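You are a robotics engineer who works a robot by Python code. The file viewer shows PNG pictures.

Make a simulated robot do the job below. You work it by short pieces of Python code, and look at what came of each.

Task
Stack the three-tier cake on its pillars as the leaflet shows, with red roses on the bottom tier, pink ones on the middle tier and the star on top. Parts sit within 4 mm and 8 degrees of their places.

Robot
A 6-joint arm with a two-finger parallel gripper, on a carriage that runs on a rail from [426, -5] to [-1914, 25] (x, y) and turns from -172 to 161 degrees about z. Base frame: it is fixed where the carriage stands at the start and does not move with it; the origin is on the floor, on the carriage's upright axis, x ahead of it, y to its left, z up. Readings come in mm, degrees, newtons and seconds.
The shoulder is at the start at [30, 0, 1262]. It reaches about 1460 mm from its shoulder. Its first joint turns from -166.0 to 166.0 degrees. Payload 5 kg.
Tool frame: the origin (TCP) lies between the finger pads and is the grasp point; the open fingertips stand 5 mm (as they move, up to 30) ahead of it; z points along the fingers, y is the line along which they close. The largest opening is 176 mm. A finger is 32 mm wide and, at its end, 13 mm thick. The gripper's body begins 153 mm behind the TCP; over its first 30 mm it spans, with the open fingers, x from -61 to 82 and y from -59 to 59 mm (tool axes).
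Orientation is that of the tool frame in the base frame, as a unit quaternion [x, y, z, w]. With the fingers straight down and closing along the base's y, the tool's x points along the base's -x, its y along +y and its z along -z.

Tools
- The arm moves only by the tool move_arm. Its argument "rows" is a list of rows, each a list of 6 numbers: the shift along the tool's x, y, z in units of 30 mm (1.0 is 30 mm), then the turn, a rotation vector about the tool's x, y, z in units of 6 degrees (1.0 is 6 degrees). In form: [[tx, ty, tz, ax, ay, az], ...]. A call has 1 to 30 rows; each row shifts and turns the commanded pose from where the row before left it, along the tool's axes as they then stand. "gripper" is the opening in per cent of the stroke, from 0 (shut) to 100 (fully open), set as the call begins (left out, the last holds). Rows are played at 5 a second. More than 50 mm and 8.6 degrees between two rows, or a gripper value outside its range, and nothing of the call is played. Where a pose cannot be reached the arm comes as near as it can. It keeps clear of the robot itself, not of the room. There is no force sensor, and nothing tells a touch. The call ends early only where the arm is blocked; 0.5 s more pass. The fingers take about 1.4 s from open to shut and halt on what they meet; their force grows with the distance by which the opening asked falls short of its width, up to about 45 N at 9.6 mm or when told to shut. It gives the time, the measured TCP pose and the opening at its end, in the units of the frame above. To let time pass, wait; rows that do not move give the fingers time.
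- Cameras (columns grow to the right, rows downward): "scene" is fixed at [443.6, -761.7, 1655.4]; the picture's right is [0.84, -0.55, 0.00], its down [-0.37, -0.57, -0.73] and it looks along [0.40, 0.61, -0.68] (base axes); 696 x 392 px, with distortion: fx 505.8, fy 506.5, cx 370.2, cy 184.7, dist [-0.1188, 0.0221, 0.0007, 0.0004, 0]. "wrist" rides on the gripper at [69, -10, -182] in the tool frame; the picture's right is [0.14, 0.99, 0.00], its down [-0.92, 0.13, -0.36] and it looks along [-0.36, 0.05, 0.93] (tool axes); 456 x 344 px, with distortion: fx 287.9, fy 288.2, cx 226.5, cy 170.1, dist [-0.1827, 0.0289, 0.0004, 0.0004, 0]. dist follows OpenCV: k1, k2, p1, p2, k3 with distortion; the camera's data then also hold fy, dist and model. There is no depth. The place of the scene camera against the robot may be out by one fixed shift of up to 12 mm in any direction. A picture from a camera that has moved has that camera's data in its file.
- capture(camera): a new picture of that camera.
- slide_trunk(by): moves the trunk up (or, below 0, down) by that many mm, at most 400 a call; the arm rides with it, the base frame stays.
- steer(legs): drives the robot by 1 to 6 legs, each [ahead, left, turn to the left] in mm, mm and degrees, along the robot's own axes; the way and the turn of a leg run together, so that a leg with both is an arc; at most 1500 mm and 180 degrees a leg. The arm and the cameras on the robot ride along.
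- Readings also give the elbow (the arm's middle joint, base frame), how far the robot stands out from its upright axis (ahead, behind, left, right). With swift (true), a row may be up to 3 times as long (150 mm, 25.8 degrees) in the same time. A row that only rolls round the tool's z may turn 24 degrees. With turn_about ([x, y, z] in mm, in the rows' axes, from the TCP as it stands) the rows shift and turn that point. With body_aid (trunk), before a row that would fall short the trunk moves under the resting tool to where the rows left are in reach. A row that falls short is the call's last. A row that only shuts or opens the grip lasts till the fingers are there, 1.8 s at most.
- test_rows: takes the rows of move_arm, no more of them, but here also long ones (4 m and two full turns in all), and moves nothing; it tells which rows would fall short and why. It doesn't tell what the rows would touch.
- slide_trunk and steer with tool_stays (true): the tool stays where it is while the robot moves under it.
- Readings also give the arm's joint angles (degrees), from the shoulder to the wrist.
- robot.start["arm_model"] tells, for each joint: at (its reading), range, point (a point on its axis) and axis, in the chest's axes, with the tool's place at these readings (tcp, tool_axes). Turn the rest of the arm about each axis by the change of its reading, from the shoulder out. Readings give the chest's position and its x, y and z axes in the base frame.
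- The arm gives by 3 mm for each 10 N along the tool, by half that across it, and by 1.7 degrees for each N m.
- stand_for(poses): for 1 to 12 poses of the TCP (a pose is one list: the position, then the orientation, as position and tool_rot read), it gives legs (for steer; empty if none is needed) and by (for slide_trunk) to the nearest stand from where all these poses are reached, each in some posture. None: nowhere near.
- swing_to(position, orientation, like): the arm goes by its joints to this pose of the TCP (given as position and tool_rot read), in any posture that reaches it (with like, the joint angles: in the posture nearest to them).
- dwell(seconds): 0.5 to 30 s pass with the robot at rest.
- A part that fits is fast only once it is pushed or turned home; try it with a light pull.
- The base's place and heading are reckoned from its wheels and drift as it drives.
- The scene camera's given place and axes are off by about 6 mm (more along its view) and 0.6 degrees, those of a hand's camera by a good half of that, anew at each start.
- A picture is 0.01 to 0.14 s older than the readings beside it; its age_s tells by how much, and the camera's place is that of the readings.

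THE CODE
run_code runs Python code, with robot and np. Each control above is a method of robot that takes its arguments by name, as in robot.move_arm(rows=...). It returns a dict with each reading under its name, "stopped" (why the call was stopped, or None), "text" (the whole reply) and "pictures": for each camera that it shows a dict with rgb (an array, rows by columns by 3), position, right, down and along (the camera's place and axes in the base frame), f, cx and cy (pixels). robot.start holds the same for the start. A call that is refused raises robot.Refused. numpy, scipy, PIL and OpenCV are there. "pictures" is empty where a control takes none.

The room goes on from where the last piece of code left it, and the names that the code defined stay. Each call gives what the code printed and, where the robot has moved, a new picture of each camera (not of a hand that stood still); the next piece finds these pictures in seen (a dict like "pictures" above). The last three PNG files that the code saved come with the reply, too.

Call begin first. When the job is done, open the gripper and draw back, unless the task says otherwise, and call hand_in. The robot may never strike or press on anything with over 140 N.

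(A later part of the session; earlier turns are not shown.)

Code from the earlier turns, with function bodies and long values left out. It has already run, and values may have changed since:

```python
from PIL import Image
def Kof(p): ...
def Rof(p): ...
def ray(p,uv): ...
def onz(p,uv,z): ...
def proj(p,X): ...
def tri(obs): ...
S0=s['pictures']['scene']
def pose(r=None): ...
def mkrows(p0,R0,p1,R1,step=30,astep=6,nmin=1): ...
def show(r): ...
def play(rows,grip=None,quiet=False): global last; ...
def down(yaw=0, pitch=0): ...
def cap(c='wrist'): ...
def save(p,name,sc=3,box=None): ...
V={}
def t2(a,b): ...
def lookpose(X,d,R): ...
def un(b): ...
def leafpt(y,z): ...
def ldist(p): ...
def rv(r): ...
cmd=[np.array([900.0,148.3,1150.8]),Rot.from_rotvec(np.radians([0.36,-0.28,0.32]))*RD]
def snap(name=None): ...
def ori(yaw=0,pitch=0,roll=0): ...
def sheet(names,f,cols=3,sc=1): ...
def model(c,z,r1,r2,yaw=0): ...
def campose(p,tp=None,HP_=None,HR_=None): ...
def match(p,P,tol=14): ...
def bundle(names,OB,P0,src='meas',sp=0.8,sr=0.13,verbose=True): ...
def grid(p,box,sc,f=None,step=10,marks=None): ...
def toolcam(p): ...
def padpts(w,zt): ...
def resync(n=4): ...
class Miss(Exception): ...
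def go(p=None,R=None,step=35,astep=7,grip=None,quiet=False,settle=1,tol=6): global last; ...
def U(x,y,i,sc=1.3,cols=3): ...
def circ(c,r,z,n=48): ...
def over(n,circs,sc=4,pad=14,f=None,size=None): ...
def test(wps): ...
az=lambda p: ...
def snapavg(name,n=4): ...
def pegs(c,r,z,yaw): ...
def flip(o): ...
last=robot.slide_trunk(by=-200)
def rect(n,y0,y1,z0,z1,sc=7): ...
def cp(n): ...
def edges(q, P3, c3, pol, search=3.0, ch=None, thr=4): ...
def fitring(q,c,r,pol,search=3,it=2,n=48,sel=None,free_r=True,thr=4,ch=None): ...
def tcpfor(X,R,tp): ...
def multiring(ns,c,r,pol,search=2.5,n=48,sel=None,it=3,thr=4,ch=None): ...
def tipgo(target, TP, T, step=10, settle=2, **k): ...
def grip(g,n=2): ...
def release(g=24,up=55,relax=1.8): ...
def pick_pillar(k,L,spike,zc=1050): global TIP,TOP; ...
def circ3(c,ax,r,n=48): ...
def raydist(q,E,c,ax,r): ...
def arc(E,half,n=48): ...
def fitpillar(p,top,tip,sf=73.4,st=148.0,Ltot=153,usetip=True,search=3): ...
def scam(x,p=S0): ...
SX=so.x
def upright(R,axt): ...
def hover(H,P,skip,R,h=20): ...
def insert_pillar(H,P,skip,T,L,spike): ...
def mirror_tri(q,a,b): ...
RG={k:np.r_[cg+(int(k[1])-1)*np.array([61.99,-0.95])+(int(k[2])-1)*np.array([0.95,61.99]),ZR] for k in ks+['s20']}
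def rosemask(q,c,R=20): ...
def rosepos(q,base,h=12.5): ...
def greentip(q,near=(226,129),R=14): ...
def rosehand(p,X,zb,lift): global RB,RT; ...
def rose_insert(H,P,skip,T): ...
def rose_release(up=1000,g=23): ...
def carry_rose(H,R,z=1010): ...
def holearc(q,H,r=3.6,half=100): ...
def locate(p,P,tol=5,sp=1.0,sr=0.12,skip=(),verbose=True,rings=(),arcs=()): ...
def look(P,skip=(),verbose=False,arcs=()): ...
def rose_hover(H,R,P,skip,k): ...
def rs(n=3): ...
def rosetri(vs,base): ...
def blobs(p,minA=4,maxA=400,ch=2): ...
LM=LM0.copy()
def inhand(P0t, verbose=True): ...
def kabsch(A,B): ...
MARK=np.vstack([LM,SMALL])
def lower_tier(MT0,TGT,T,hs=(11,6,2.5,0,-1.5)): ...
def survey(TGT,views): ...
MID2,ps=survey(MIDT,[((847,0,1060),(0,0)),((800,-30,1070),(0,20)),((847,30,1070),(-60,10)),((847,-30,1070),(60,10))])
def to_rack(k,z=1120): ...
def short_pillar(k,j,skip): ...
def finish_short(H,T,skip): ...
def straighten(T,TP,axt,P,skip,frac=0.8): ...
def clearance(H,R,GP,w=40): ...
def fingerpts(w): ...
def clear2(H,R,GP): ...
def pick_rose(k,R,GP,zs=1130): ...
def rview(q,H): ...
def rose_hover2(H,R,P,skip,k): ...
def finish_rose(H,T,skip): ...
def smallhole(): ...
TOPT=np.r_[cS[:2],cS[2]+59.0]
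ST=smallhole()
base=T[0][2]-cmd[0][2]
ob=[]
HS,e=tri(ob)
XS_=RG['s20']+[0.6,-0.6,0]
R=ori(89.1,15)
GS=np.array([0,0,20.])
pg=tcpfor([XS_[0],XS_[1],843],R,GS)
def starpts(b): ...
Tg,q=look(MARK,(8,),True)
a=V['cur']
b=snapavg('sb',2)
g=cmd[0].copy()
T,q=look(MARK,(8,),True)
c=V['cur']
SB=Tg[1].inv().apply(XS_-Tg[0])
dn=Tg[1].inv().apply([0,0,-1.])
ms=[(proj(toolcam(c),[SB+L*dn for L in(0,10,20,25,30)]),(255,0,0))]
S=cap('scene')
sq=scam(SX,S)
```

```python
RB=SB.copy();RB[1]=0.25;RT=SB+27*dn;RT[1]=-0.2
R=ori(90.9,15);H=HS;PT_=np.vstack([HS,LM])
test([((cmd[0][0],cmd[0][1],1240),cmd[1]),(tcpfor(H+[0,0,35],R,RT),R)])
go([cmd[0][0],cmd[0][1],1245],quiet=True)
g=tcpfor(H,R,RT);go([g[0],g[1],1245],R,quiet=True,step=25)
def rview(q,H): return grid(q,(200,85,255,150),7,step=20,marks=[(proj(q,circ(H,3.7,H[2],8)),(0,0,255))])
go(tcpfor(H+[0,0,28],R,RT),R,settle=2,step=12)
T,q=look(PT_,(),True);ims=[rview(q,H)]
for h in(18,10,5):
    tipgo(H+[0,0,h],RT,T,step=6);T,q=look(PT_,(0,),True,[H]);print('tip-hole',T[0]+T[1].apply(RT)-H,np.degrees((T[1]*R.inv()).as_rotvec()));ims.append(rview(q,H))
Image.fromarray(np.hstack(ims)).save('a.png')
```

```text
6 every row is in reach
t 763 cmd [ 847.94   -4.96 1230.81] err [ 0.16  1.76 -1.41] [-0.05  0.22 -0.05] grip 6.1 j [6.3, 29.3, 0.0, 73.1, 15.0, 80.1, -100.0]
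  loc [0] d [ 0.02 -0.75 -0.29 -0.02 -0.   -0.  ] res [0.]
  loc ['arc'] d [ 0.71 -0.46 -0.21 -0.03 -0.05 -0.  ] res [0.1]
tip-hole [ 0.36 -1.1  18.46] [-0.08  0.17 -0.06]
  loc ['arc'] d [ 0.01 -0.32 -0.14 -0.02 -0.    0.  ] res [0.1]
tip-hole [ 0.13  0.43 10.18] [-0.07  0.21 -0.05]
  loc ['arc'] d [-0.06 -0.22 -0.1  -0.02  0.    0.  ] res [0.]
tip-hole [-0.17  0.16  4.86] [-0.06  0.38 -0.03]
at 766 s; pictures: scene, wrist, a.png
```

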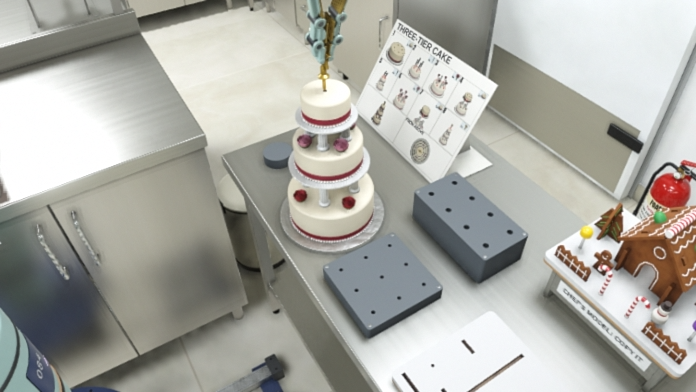

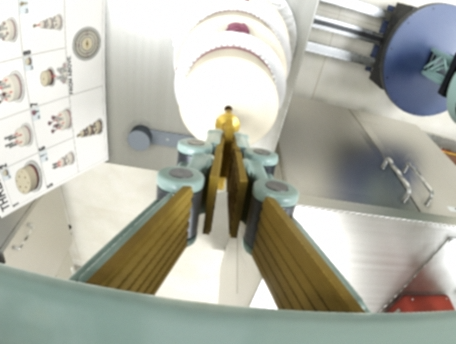

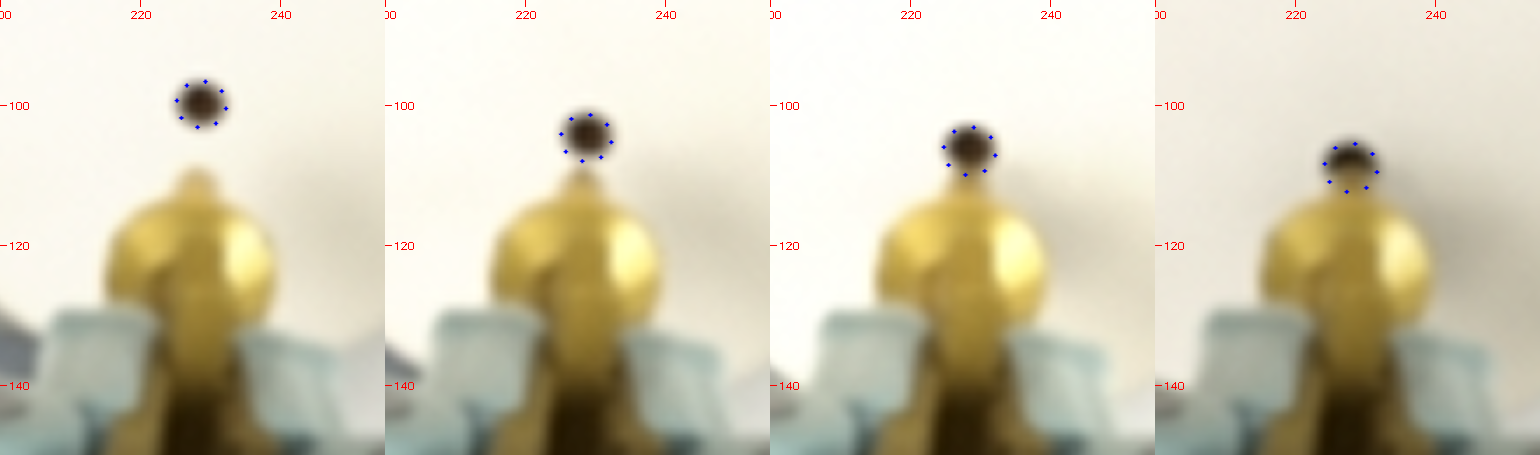

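```python
off=T[0]-cmd[0];ims=[]
for h in(24,17,9,3,-1.5):
    tgt=H+[0,0,h]-T[1].apply((RB+RT)/2)+T[1].apply(RT-RB)[2]/2*np.array([0,0,1.])-off
    go(tgt,step=5,settle=2,quiet=True);p=snapavg('cur',2);lag=p['meas'][0]-cmd[0]-off
    print(h,'lag',lag,np.degrees((p['meas'][1]*R.inv()).as_rotvec()),last['grip_width']);ims.append(rview(campose(p,(cmd[0]+off,T[1])),H))
    if lag[2]>3.2: break
Image.fromarray(np.hstack(ims)[:,:]).save('a.png')
S=cap('scene');grid(S,(295,35,360,135),9,'b.png');
```

```text
24 lag [-0.3   0.56  0.58] [-0.14  0.31 -0.12] 6.1
17 lag [-0.9  -0.24  0.28] [ 0.03  0.46 -0.02] 6.1
9 lag [ 0.9  -0.54 -0.52] [0.12 0.37 0.05] 6.1
3 lag [ 0.2  -0.24  1.18] [0.12 0.37 0.05] 6.1
-1.5 lag [-0.2  -0.34  2.48] [ 0.11  0.22 -0.05] 6.1
at 770 s; pictures: scene, wrist, a.png, b.png
```

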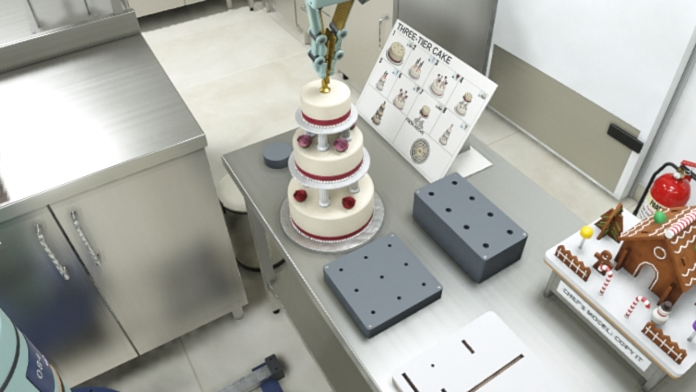

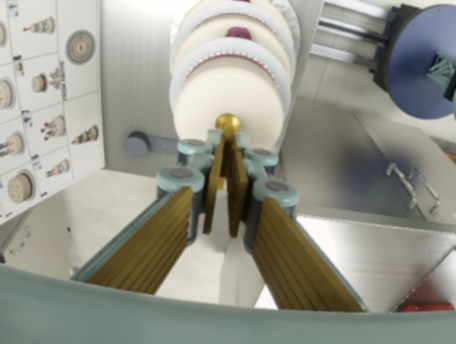

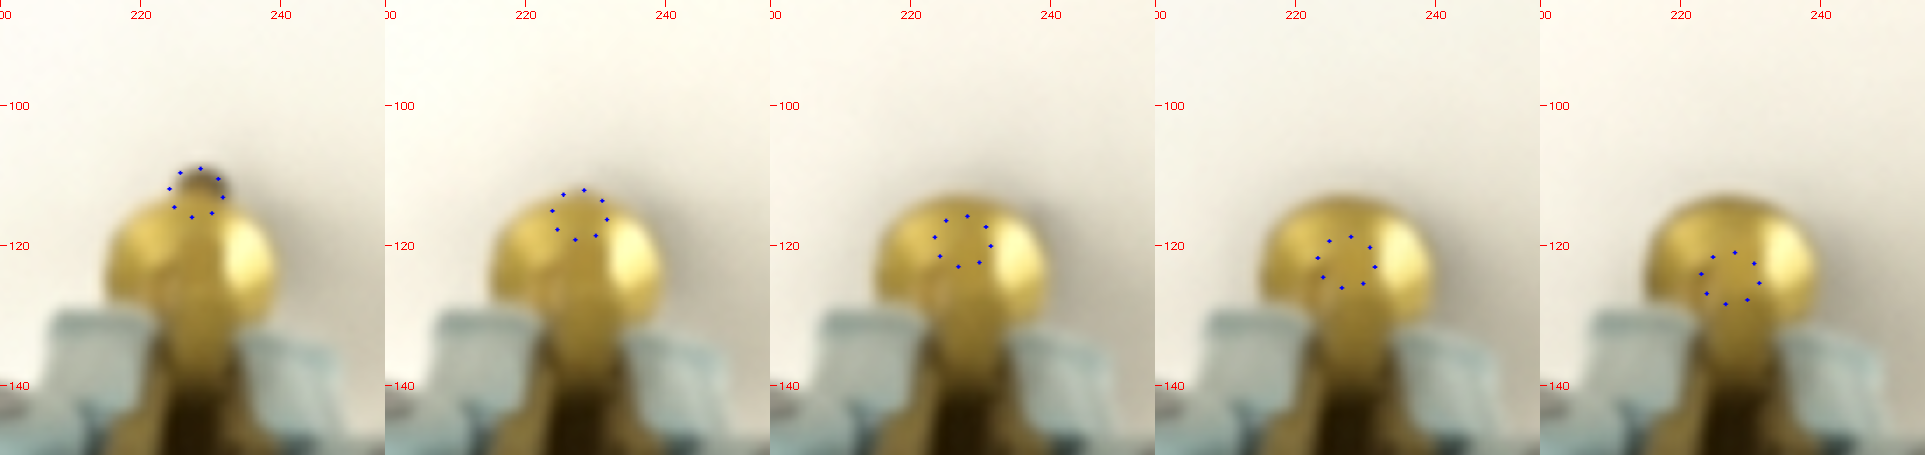

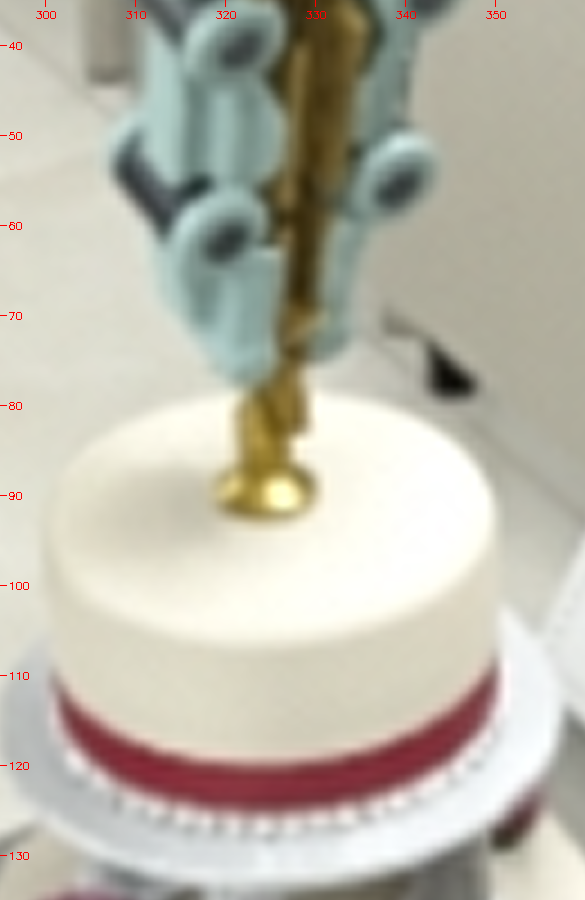

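```python
go(cmd[0]+[0,0,1.8],quiet=True);grip(9);grip(25)
go(cmd[0]+[0,0,65],step=10,settle=2,quiet=True);grip(100)
p=snapavg('f0',2);q=campose(p)
def starpts(b,yaw):
    a=np.radians(90+36*np.arange(10));r=np.where(np.arange(10)%2,12,30);u=r*np.cos(a);y=np.radians(yaw)
    return np.c_[b[0]-u*np.sin(y),b[1]+u*np.cos(y),b[2]+47+r*np.sin(a)]
a=over(q,[starpts(HS,0.8),circ(HS,11,HS[2]+1,12)],5,size=(130,130))
go((830,0,1250),ori(45,10),quiet=True)
go((910,0,1235),ori(0,-5),settle=2,quiet=True);q=campose(snapavg('f1',2))
b=over(q,[starpts(HS,0.8),circ(HS,11,HS[2]+1,12)],5,size=(130,130))
Image.fromarray(np.hstack([a,b])).save('a.png')
```

```text
at 781 s; pictures: scene, wrist, a.png
```

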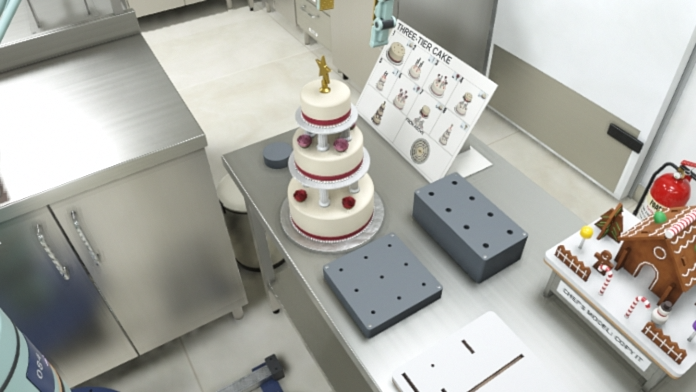

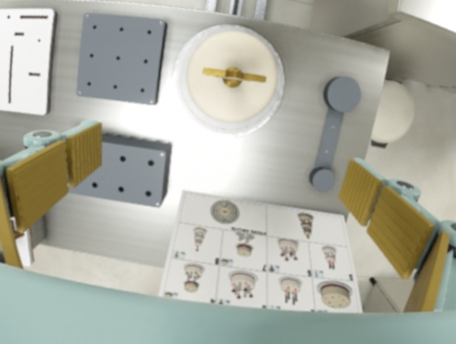

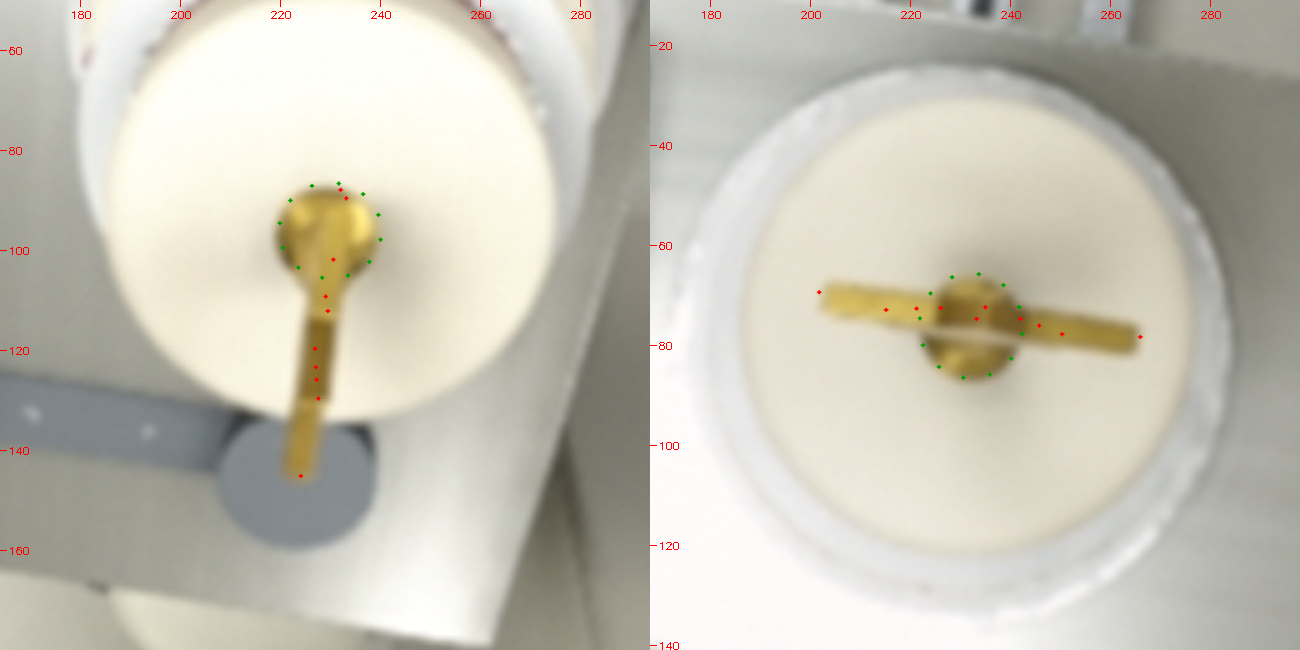

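```python
wps=[((850,-230,1250),ori(40,5)),((847,-240,1090),ori(90,25)),((847,-230,1020),ori(90,56))]
test(wps)
for p_,R_ in wps: go(p_,R_,astep=5,settle=2,quiet=True)
q=campose(snapavg('f2',3))
o=grid(q,(120,10,335,310),4,step=0,marks=[(proj(q,circ(MID2.mean(0),90,925.6+2,24)),(255,0,0)),(proj(q,circ(HS,64.5,1050+2,24)),(0,0,255))])
Image.fromarray(o[::-1,::-1]).save('a.png')
```

```text
8 every row is in reach
at 789 s; pictures: scene, wrist, a.png
```

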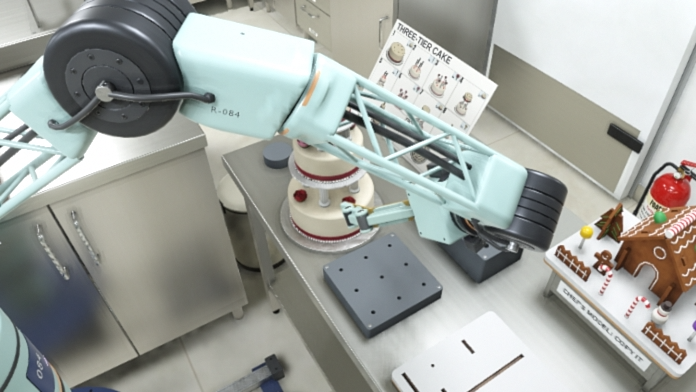

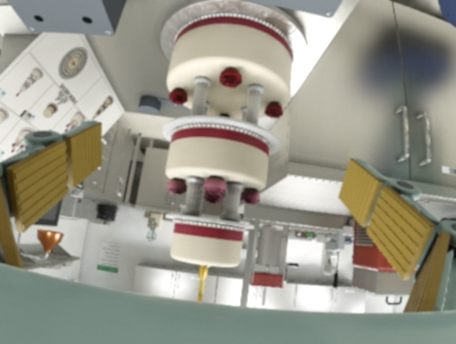

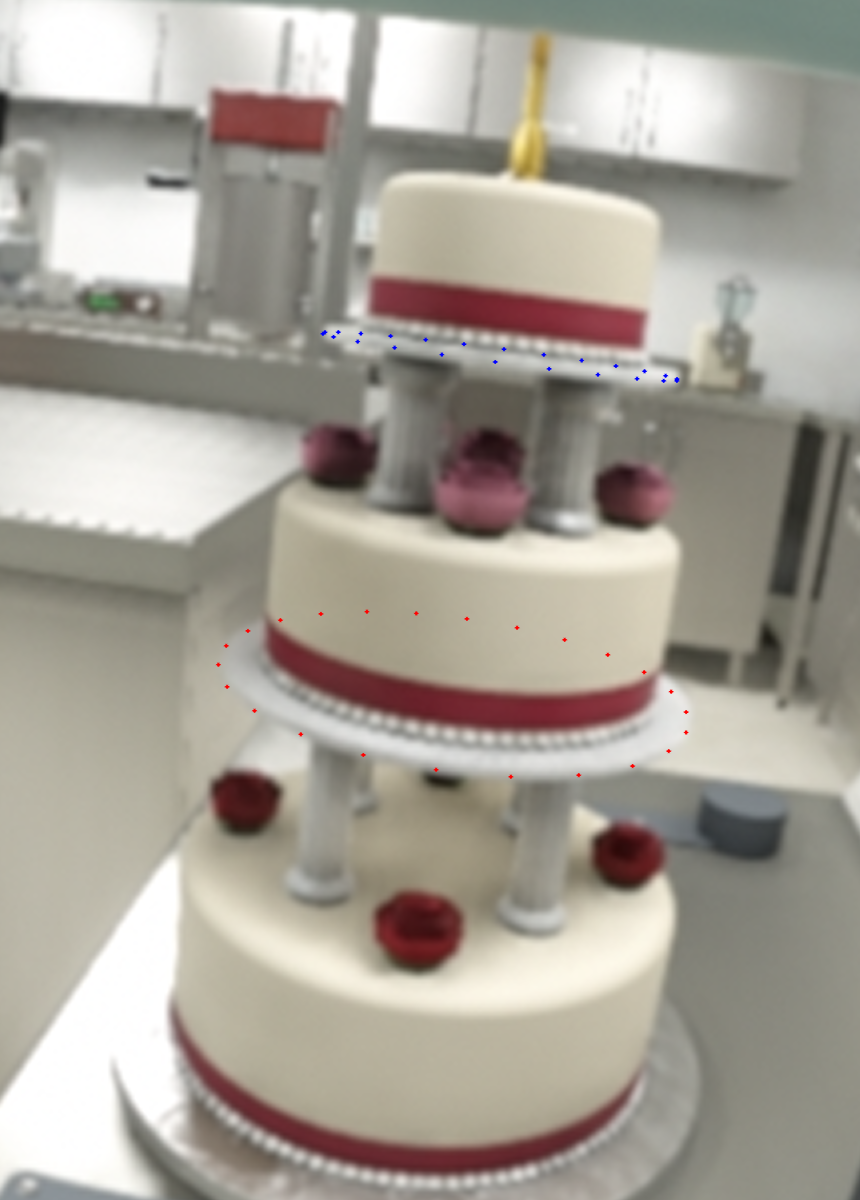

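```python
wps=[((847,-260,1100),ori(90,25)),((760,-330,1200),ori(40,5)),((520,-420,1150),ori(0,0))]
test(wps)
for p_,R_ in wps: go(p_,R_,astep=5,quiet=True,tol=8)
show(robot.dwell(seconds=3))
S=cap('scene')
a=grid(S0,(200,0,696,392),2,step=0);b=grid(S,(200,0,696,392),2,step=0)
d=np.clip(np.abs(a.astype(float)-b*a.mean()/b.mean())*3,0,255).astype(np.uint8)
Image.fromarray(np.hstack([b,d])).save('a.png')
```

```text
8 every row is in reach
t 798.6 pos [520.7, -419.7, 1150.7] q [-0.001, 1.0, 0.0, -0.003] grip 176.4 j [40.4, 15.5, 0.0, 104.4, -0.3, 60.3, -40.3] stopped None
at 799 s; pictures: scene, wrist, a.png
```

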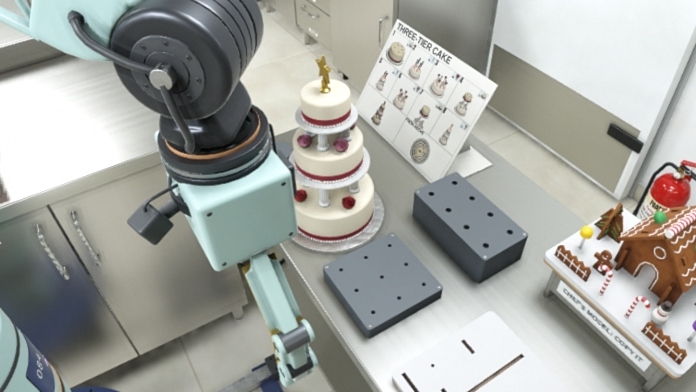

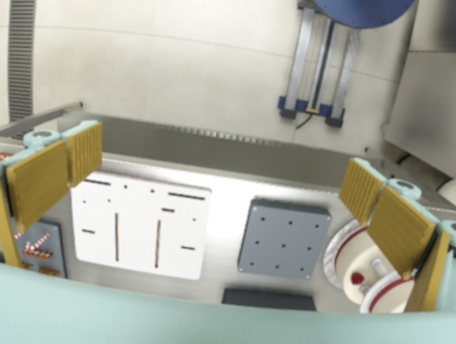

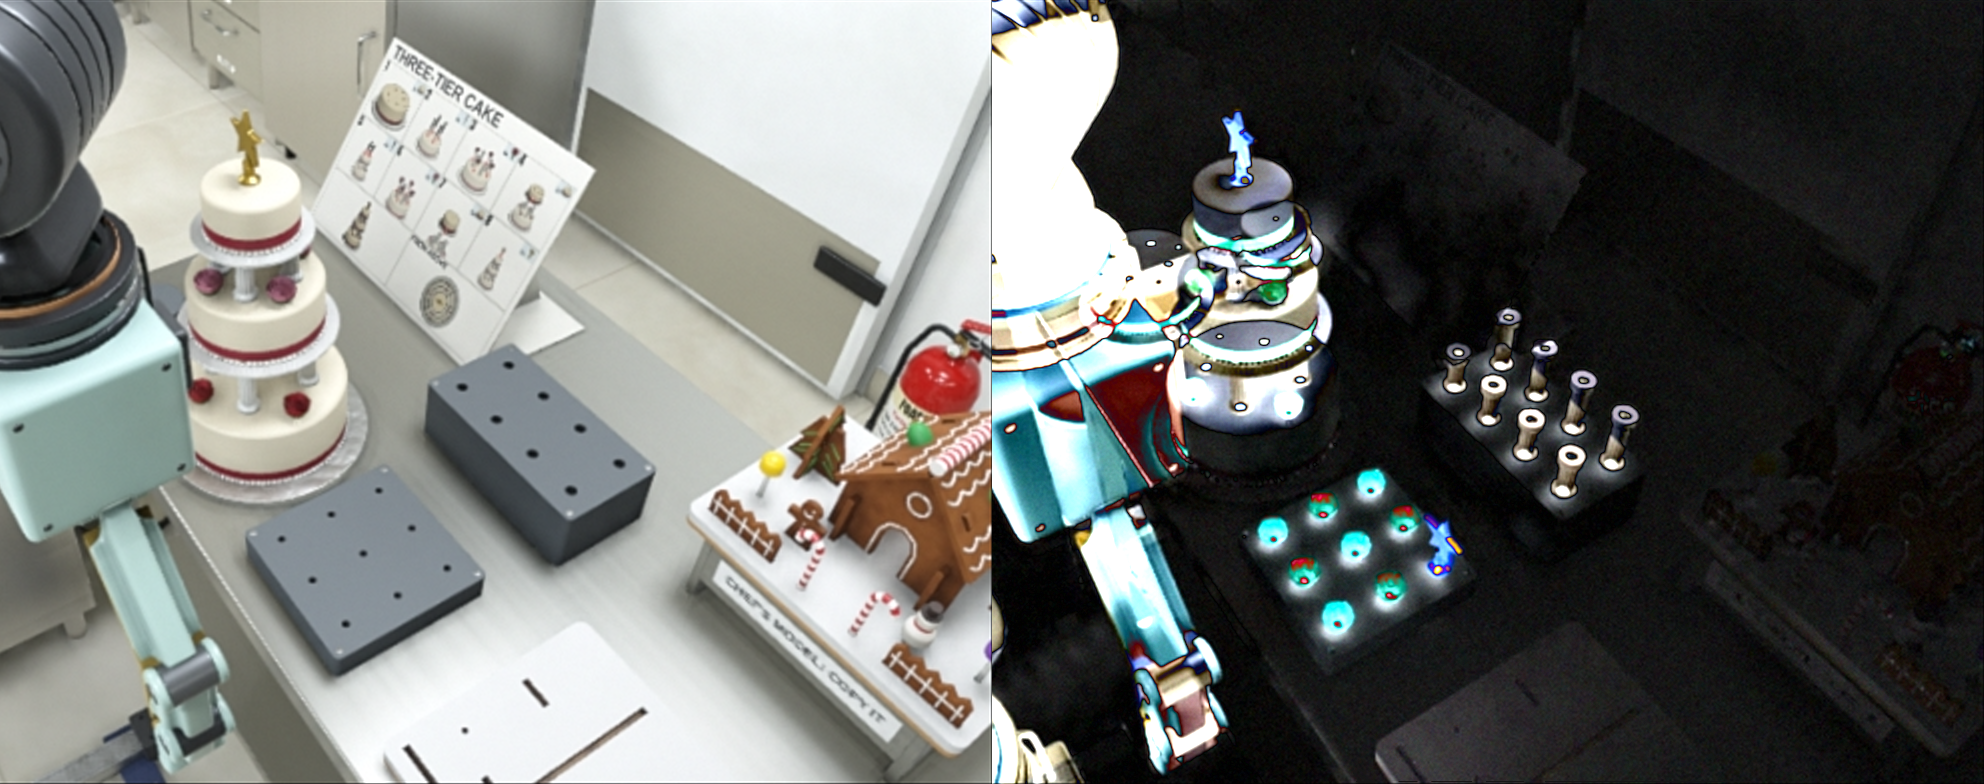

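Request:
hand_in()

```text
Handed in.
```

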